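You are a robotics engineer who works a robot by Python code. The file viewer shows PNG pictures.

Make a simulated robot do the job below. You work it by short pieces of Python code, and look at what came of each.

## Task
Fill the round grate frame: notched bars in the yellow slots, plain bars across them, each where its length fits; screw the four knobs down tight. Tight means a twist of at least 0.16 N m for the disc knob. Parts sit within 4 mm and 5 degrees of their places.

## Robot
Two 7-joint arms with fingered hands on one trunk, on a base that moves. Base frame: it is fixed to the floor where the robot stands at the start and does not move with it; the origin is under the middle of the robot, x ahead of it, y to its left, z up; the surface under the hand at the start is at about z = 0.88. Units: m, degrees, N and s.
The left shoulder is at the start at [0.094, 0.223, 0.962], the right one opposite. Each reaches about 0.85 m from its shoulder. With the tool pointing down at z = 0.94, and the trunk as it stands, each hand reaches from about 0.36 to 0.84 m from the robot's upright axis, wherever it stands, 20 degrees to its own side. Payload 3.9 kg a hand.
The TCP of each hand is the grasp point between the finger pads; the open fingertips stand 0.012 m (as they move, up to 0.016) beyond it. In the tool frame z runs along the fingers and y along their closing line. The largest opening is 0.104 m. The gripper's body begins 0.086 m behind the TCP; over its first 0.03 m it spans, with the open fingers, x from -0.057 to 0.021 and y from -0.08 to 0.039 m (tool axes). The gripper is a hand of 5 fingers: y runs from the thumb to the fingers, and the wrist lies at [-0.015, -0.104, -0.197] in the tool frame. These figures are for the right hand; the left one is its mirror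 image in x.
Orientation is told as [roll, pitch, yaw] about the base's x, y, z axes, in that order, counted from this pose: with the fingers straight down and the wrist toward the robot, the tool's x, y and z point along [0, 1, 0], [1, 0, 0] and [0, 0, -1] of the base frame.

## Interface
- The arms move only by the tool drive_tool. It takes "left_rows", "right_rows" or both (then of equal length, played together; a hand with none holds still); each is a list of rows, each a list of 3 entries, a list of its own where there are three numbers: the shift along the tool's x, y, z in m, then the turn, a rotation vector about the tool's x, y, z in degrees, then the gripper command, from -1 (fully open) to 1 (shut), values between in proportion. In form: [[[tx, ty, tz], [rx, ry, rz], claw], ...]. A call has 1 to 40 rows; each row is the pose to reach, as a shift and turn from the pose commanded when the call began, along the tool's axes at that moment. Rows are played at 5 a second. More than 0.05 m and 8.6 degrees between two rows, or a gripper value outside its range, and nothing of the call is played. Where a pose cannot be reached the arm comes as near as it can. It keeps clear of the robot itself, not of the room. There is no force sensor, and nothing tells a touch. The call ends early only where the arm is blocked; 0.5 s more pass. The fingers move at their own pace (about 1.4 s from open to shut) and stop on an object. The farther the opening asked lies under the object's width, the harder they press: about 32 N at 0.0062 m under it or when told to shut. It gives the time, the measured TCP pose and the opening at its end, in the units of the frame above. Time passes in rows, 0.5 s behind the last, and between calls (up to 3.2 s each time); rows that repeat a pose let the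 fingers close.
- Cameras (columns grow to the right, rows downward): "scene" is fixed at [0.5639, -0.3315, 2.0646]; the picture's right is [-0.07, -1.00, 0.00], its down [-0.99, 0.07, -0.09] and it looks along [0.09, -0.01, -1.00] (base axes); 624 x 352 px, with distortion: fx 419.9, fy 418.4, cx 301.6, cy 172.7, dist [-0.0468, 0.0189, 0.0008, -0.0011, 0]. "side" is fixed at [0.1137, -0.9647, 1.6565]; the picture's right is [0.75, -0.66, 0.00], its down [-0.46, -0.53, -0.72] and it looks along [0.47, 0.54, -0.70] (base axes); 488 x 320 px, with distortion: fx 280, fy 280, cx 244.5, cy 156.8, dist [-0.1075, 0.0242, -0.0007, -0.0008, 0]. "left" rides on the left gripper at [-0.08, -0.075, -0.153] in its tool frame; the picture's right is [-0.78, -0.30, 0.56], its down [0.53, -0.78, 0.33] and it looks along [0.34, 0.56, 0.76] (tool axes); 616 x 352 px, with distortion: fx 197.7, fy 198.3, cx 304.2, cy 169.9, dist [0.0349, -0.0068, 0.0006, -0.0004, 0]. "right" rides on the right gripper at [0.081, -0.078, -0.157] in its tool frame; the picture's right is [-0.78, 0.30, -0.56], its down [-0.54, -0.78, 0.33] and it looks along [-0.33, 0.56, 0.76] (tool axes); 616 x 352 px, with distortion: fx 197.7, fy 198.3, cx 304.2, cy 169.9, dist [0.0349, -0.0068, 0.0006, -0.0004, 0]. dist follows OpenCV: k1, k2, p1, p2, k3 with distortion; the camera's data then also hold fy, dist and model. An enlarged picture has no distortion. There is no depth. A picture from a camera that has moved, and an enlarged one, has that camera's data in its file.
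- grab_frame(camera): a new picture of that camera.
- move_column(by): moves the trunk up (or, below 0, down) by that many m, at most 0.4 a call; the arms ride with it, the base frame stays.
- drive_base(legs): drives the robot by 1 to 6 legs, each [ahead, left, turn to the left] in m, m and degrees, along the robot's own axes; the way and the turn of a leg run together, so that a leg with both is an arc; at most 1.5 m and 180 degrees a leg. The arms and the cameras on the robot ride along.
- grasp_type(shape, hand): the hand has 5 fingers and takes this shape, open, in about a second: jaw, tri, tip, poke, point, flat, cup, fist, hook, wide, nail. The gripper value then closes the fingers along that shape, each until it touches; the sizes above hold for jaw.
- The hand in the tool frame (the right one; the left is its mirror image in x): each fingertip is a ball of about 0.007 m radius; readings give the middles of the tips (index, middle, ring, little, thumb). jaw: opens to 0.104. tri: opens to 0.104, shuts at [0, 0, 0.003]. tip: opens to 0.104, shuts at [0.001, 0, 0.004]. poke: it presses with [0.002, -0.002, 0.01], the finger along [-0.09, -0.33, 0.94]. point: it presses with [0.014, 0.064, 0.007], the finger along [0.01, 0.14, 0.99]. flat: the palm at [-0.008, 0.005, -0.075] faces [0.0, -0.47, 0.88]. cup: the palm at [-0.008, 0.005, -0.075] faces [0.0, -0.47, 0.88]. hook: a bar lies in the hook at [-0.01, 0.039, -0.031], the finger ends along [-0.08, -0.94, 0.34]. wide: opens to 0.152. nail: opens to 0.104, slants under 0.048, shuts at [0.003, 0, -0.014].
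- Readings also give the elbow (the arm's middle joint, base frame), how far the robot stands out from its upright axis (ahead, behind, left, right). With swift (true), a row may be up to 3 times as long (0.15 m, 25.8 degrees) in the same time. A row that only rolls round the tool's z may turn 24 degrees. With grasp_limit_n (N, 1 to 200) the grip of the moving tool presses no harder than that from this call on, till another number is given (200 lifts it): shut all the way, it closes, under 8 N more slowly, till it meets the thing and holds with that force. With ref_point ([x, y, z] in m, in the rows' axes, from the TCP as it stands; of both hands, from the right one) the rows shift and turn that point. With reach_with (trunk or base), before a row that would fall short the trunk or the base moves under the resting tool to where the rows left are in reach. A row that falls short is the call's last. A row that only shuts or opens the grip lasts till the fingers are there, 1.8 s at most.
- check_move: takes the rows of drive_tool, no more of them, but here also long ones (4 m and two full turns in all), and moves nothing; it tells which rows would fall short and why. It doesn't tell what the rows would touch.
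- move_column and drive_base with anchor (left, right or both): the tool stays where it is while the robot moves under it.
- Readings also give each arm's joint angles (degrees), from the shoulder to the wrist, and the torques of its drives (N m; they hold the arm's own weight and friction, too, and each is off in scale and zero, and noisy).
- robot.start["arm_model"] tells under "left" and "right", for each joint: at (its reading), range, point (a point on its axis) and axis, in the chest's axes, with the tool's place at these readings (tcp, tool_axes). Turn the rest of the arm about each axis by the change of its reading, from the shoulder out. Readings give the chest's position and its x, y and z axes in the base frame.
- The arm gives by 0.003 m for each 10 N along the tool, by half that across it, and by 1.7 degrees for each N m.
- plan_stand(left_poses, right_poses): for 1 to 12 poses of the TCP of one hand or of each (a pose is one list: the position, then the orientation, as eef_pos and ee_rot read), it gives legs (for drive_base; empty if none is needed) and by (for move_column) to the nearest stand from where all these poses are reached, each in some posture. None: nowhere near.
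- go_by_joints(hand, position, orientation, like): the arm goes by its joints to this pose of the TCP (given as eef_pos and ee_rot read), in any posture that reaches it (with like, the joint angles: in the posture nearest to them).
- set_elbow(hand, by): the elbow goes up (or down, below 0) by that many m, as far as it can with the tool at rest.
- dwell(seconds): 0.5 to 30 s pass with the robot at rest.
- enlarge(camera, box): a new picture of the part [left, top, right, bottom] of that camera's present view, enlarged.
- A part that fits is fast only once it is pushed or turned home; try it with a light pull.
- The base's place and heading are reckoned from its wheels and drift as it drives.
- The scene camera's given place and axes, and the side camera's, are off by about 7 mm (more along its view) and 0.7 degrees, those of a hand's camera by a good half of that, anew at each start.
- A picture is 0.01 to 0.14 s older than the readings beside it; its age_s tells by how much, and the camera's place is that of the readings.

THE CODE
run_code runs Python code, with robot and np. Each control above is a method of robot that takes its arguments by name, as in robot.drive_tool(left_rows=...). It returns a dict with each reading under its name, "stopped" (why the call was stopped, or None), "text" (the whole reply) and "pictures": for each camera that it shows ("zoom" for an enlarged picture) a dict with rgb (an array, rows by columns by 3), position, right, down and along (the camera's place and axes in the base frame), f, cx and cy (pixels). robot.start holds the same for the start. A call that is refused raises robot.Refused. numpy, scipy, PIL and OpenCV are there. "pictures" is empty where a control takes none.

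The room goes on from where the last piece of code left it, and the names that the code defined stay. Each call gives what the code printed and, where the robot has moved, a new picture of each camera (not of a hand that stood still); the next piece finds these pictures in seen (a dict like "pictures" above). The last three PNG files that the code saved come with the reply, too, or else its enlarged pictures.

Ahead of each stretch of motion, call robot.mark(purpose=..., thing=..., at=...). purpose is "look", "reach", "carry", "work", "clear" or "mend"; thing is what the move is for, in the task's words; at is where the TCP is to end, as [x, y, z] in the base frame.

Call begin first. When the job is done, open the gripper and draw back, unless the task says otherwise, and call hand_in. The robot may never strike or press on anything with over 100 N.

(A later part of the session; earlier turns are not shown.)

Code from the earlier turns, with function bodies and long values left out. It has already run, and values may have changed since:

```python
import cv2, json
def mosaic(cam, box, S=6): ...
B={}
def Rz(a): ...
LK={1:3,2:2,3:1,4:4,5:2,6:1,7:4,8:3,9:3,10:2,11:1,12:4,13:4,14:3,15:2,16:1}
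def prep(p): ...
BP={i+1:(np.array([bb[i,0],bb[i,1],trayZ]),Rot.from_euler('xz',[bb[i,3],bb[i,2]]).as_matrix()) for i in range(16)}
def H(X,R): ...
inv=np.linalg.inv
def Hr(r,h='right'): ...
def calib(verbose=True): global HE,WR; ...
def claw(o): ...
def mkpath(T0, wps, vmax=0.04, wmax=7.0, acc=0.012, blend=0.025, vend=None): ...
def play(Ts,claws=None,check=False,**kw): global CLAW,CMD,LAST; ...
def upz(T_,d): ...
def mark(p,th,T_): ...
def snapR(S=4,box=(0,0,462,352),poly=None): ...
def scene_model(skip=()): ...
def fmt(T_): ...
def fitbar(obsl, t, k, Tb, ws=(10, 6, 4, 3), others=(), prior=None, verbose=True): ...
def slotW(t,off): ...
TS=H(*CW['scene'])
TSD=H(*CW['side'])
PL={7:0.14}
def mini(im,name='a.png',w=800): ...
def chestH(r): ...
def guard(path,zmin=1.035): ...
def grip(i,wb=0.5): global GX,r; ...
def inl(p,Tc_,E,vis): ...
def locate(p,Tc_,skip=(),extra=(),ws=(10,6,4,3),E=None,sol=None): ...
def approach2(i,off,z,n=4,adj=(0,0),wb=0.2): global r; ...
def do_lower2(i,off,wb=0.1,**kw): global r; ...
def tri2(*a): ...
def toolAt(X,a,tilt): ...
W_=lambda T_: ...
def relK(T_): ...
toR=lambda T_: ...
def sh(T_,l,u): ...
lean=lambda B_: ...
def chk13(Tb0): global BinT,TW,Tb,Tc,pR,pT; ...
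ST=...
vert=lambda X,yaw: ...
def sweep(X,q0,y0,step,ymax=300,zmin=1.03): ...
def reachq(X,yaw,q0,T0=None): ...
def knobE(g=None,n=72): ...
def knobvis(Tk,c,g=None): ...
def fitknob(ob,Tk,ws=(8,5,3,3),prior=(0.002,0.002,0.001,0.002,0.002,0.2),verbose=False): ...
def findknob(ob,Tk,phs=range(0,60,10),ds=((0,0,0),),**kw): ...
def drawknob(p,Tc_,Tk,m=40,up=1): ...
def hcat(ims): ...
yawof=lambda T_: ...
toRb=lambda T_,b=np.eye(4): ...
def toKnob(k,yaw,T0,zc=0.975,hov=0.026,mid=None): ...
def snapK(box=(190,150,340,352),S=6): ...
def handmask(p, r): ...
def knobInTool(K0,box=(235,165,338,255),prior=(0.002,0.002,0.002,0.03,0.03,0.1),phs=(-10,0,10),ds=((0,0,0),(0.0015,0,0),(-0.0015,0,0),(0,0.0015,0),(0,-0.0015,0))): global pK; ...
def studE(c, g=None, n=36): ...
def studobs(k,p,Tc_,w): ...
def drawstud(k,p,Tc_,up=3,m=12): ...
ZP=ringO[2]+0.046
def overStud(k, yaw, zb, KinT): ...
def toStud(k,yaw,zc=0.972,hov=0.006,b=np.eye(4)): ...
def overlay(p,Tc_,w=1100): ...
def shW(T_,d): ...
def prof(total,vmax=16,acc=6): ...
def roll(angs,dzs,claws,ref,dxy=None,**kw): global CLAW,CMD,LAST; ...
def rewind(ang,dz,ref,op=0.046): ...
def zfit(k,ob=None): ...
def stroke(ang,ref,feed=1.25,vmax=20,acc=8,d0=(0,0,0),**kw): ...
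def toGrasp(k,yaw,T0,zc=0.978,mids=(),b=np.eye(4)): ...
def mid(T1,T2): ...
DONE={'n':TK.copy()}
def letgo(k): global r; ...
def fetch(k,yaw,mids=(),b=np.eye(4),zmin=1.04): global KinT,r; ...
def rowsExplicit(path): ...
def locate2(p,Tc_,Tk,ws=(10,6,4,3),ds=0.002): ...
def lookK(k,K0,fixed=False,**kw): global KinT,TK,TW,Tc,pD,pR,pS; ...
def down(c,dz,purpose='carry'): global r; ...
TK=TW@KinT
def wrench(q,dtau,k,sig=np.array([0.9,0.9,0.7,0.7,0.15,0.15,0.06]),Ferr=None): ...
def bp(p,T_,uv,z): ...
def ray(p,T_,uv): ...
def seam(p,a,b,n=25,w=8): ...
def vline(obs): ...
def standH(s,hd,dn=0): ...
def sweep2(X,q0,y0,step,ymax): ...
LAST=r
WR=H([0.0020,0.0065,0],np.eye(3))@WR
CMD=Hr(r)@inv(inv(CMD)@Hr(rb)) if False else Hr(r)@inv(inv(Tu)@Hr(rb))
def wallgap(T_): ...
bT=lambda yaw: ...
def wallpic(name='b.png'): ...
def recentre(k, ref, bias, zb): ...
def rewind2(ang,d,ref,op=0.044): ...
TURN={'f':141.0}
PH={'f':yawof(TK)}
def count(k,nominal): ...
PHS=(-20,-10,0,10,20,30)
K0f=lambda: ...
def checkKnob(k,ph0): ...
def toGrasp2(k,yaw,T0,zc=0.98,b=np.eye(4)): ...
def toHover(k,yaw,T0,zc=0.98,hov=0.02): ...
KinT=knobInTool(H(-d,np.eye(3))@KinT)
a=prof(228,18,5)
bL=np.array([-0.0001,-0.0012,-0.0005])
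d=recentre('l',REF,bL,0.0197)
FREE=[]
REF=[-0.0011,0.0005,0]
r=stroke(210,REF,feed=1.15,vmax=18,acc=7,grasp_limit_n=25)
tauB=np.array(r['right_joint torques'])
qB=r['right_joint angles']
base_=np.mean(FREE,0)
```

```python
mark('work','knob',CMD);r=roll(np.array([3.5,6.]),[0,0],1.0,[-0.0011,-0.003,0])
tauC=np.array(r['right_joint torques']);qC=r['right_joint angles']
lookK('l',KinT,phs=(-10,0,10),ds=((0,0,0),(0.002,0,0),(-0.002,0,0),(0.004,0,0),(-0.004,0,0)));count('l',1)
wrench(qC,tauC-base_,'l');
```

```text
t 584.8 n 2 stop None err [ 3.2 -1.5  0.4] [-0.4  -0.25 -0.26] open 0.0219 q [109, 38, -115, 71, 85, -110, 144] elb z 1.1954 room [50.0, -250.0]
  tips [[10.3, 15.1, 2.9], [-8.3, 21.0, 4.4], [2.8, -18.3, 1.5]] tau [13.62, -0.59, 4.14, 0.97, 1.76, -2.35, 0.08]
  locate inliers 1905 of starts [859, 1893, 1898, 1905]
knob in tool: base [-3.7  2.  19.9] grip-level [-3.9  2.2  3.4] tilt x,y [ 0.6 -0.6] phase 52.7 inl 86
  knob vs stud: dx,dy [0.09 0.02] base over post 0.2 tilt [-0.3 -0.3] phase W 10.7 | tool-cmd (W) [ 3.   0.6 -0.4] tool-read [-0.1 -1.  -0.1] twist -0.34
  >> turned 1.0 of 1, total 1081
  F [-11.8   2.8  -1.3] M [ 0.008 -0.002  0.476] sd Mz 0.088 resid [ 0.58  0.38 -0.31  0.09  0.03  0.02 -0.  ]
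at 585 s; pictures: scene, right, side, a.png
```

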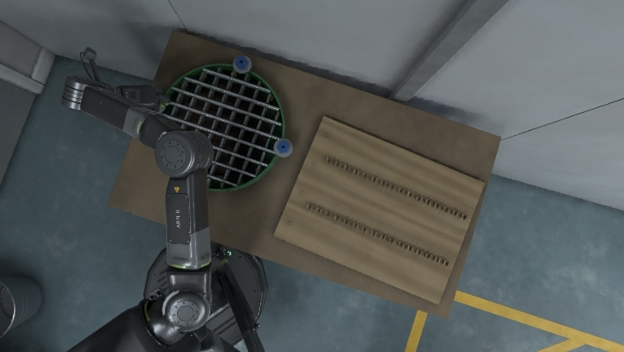

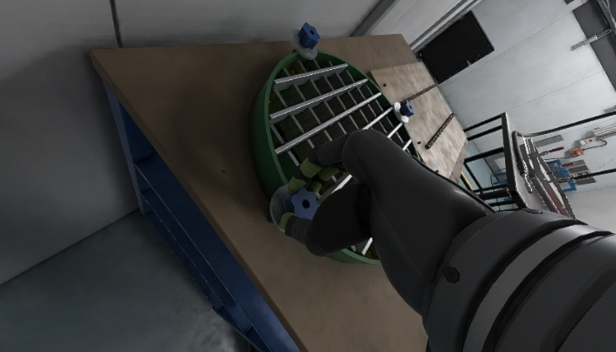

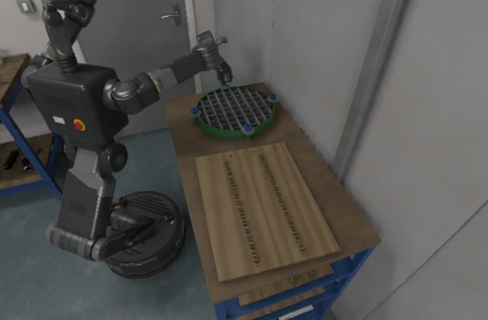

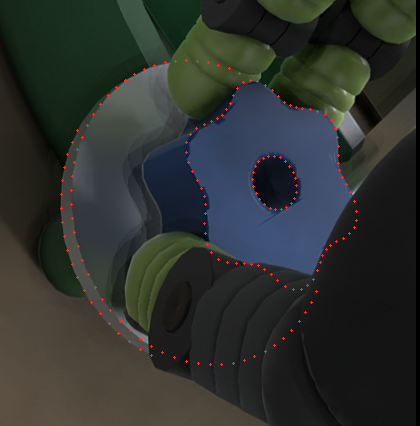

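```python
DONE['l']=TK.copy();CH=chestH(LAST)
Te=toRb(vert([0.70,0.13,1.07],-25));T1=upz(CMD,0.075)
path=mkpath(CMD,[T1,Te],blend=[(0.035,0.06)],vmax=0.04,acc=0.009,wmax=7.5)
print([tuple(np.round((WR@T_)[:3,3],3).tolist()) for T_ in path[:6]]);guard(path,1.05)
mark('clear','knob',Te)
cl=[claw(0.046)]*4+list(np.linspace(claw(0.046),-1,6)[1:])+[-1]*len(path)
r=play([CMD]+path,cl[:len(path)+1]);print(r['text'])
```

```text
[(0.886, 0.046, 0.947), (0.886, 0.046, 0.962), (0.885, 0.046, 0.986), (0.873, 0.052, 1.014), (0.851, 0.061, 1.026), (0.829, 0.071, 1.032)]
  sim n14 minelb 1.198 err 0.0035 marg 0 j6 110 [130, 42, -104, 121, 89, -110, 126]
  sim n14 minelb 1.199 err 0.0004 marg 0 j6 105 [135, 41, -110, 121, 91, -105, 126]
t 589.5 n 15 stop None err [ 2.4  1.  -1.8] [ 0.25 -0.12  0.24] open 0.0987 q [140, 39, -116, 120, 94, -101, 125] elb z 1.321
clock: 589.5
left_eef_pos: [0.673, 0.3286, 1.3561]
left_ee_rot: [0.0, 0.0, 30.4]
left_opening: 0.1038
left_shape: jaw
left_fingertips: [[-0.0063, 0.0581, 0.0027], [0.0111, 0.0579, 0.004], [0.0278, 0.0606, 0.0004], [0.0435, 0.057, -0.0195], [-0.0007, -0.0594, 0.0014]]
left_joint angles: [128.3, -10.3, -43.7, 39.9, 49.2, -115.3, 39.4]
left_joint torques: [15.36, 4.0, 2.49, 1.04, -0.46, 0.61, -0.15]
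left_elbow: [0.3922, 0.3747, 1.3258]
right_eef_pos: [0.6905, 0.122, 1.0762]
right_ee_rot: [-0.1, 0.2, -25.2]
right_opening: 0.0987
right_shape: tri
right_fingertips: [[0.0089, 0.0588, 0.0032], [-0.0088, 0.0595, 0.0039], [-0.0253, -0.0079, -0.0548], [-0.0364, -0.0075, -0.0614], [0.0, -0.0595, 0.0019]]
right_joint angles: [140.5, 38.7, -115.8, 119.7, 93.6, -101.0, 125.0]
right_joint torques: [9.2, -2.88, 5.0, -2.72, -0.53, -0.36, 0.12]
right_elbow: [0.6223, -0.1451, 1.321]
right joints allow a turn about the tool's z of: [80.0, -270.0]
trunk travel left (down, up): [-0.251, 0.14]
robot x, y, heading: [0.2215, 0.1023, 30.3]
stands out: [0.579, 0.393, 0.285, 0.489]
chest position: [0.2169, 0.0951, 1.1357]
chest axes: [[0.8605, 0.5041, -0.0742], [-0.5054, 0.8629, 0.0013], [0.0647, 0.0364, 0.9972]]
at 590 s; pictures: scene, right, side
```

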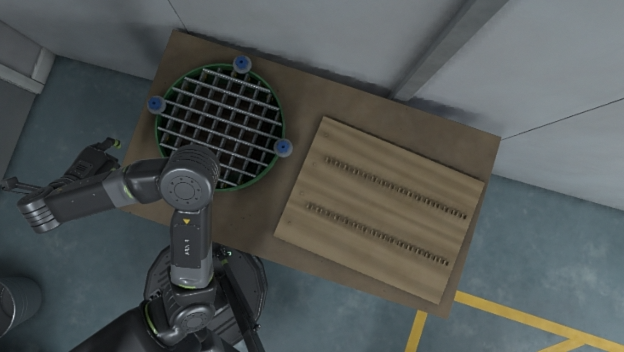

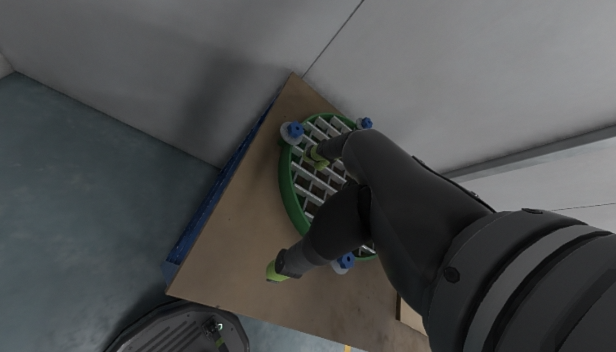

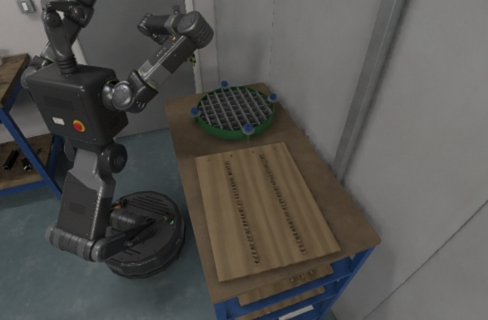

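```python
pS=mosaic('scene',[140,46,302,208]);prep(pS);pD=mosaic('side',[180,72,290,148],6);prep(pD)
pR=mosaic('right',[255,95,400,285],6);prep(pR);handmask(pR,None)
pRf=snapR(4,box=(0,0,616,352));Tc=locate2(pRf,WR@Hr(r)@HE,None)
for k in 'nrfl':
    ob=[(pD,TSD,0.6)]+([(pS,TS,0.6)] if k!='n' else [])
    T_,s_=findknob(ob,H(np.r_[ST[k][:2],ZP+0.0004],Rz(yawof(DONE[k]))),phs=(-10,0,10),prior=(0.0002,0.0002,0.001,0.005,0.005,0.1))
    print(k,'inl',s_,'dxy',np.round((T_[:2,3]-ST[k][:2])*1e3,2),'height',round((T_[2,3]-ZP)*1e3,2),'tilt',np.round(np.degrees(T_[:2,2]),1),'phase',round(yawof(T_)%60,1),'was',round(yawof(DONE[k])%60,1))
for i,off in PL.items():
    t=B[i]['t'];T_=fitbar([(pS,TS,1),(pD,TSD,1)],t,LK[i],H(*BP[i]),ws=(4,3),others=scene_model([i])[1],prior=[0.001,0.001,0.0005,0.002,0.005,0.01],verbose=False);print(t,i,off,fmt(inv(slotW(t,off))@T_))
mini(pS['rgb'],'a.png',900);mini(cv2.resize(pD['rgb'],None,fx=1.5,fy=1.5),'b.png',1000)
a0=robot.start['pictures']['scene']['rgb'];a1=robot.grab_frame(camera='scene')['pictures']['scene']['rgb'];mini(np.vstack([a0,a1]),'c.png',900)
```

```text
locate inliers 962 of starts [526, 954, 957, 962]
n inl 144 dxy [ 0.1  -0.11] height 0.77 tilt [0.  0.1] phase 37.0 was 35.2
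r inl 309 dxy [ 0.11 -0.04] height 0.83 tilt [-0.3 -0.2] phase 32.0 was 31.7
f inl 291 dxy [-0.2   0.05] height 0.78 tilt [-0.1  0.1] phase 33.9 was 33.8
l inl 289 dxy [-0.21 -0.14] height 0.77 tilt [-0.1 -0. ] phase 11.5 was 10.7
n 7 0.14 [0.3 0.4 0.4][-0.1  -0.04  0.03]
n 9 0.1 [0.6 0.4 0.4][-0.13 -0.1  -0.02]
n 2 0.06 [-0.   0.   0.5][-0.13 -0.07  0.12]
n 11 0.02 [-0.  -0.4  0.4][-0.09  0.06  0.06]
n 16 -0.02 [-0.4  0.3  0.6][-0.06 -0.06 -0.  ]
n 4 -0.14 [-0.6  0.3  0.9][0.14 0.   0.04]
n 5 -0.06 [-0.2 -0.6  0.6][0.   0.09 0.08]
n 14 -0.1 [ 0.5 -0.4  0.6][0.07 0.05 0.14]
p 12 0.14 [-1.  -0.   0.7][-0.02  0.03  0.36]
p 8 0.1 [-0.4 -0.7  0.6][-0.08  0.07  0.07]
p 10 0.06 [-1.6  0.7  0.4][-0.03  0.05  0.11]
p 6 0.02 [0.2 0.3 0.4][-0.07 -0.09  0.18]
p 3 -0.02 [0.1 0.3 0.3][-0.1  -0.03  0.1 ]
p 15 -0.06 [0.2 0.2 0.5][-0.07  0.05 -0.23]
p 1 -0.1 [0.4 0.9 0.4][0.13 0.11 0.07]
p 13 -0.14 [0.1 0.3 0.5][0.02 0.15 0.01]
at 590 s; pictures: a.png, b.png, c.png
```

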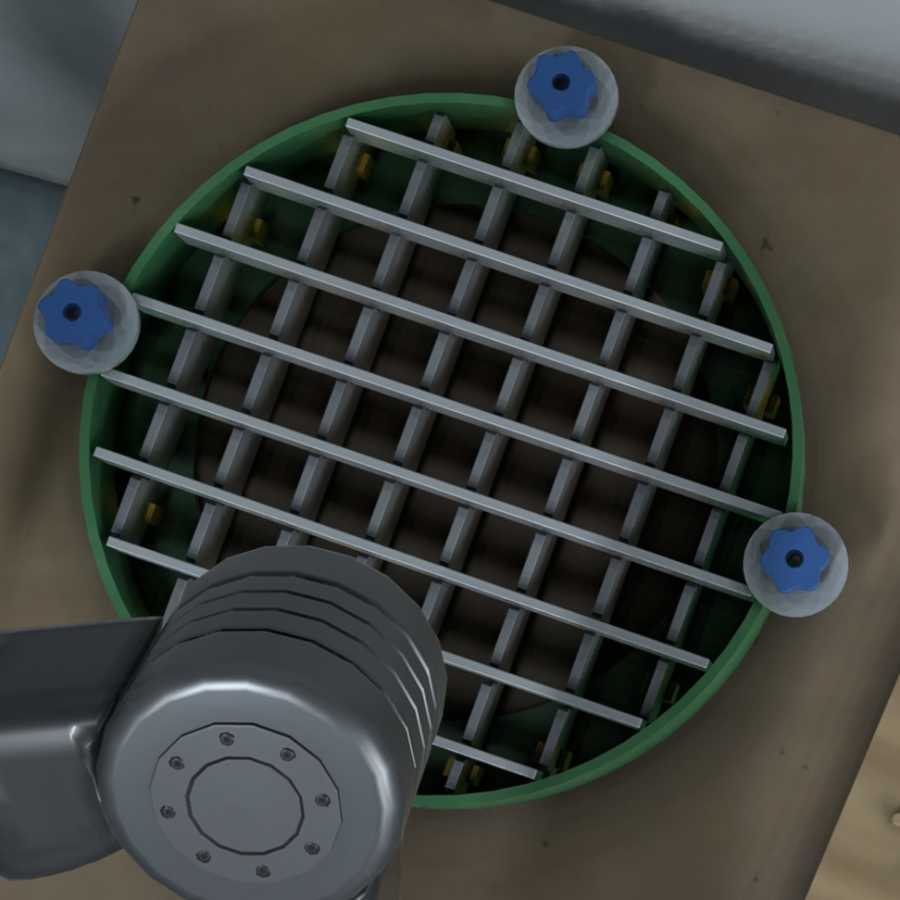

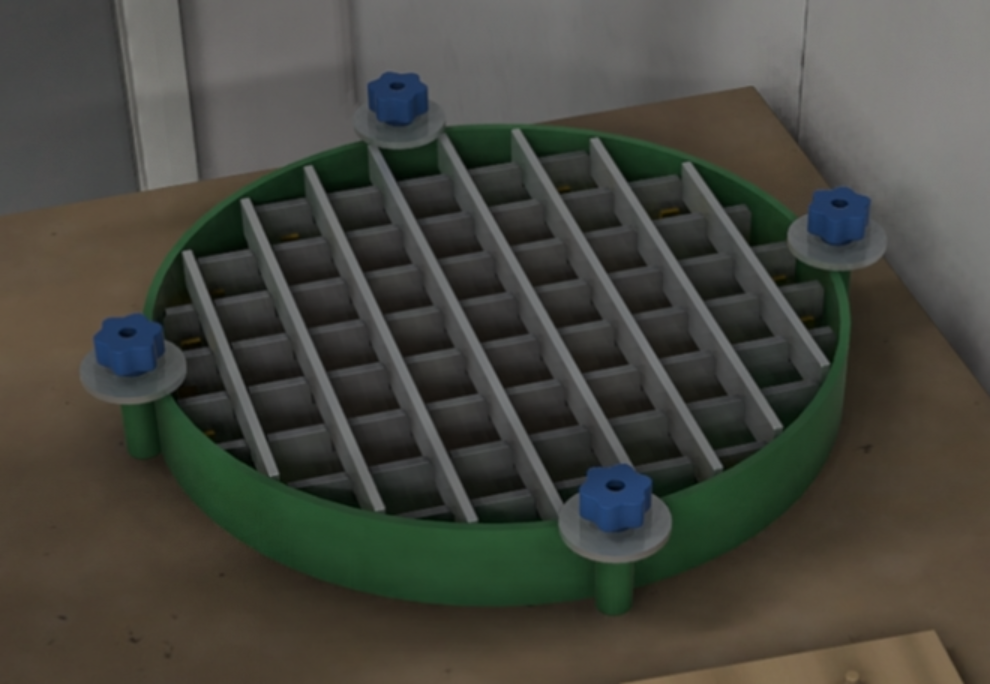

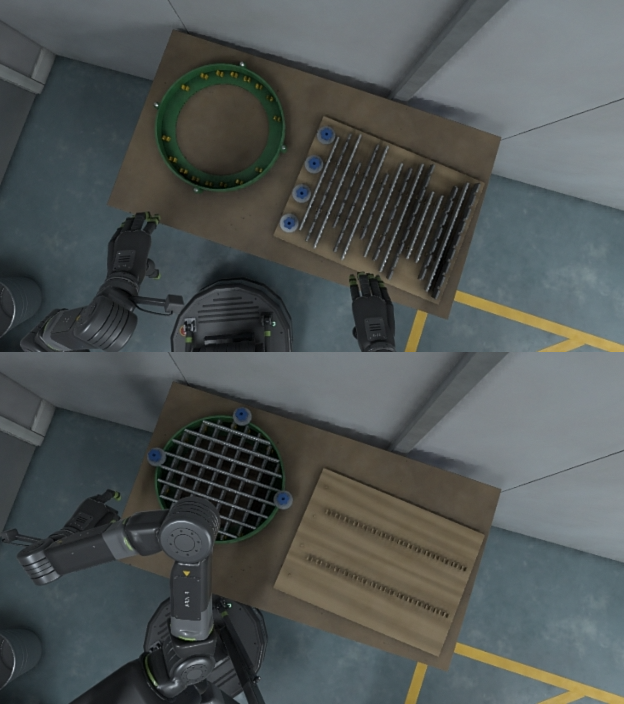

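```python
T_,s_=findknob([(pR,Tc,1)],H(np.r_[ST['n'][:2],ZP+0.0004],Rz(35.5)),phs=(-5,0,5),prior=(0.0007,0.0007,0.001,0.005,0.005,0.1))
print(s_,np.round((T_[:2,3]-ST['n'][:2])*1e3,2),round((T_[2,3]-ZP)*1e3,2),round(yawof(T_)%60,1));mini(drawknob(pR,Tc,T_,40,3),'a.png',600)
```

```text
101 [0.15 1.2 ] 1.41 35.5
at 590 s; pictures: a.png
```

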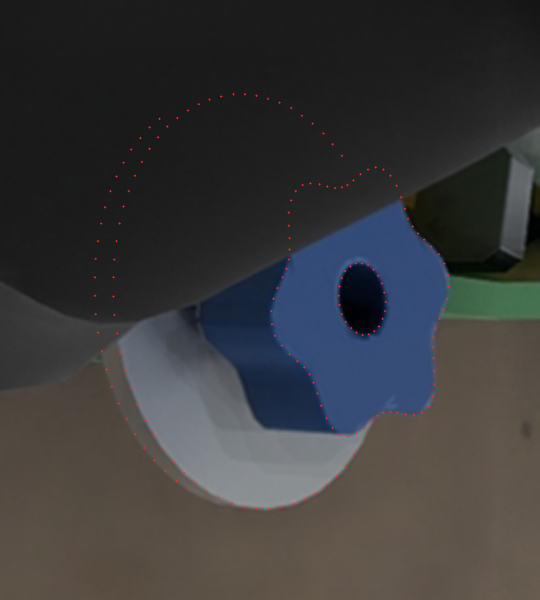

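Request:
hand_in()

```text
Handed in.
```

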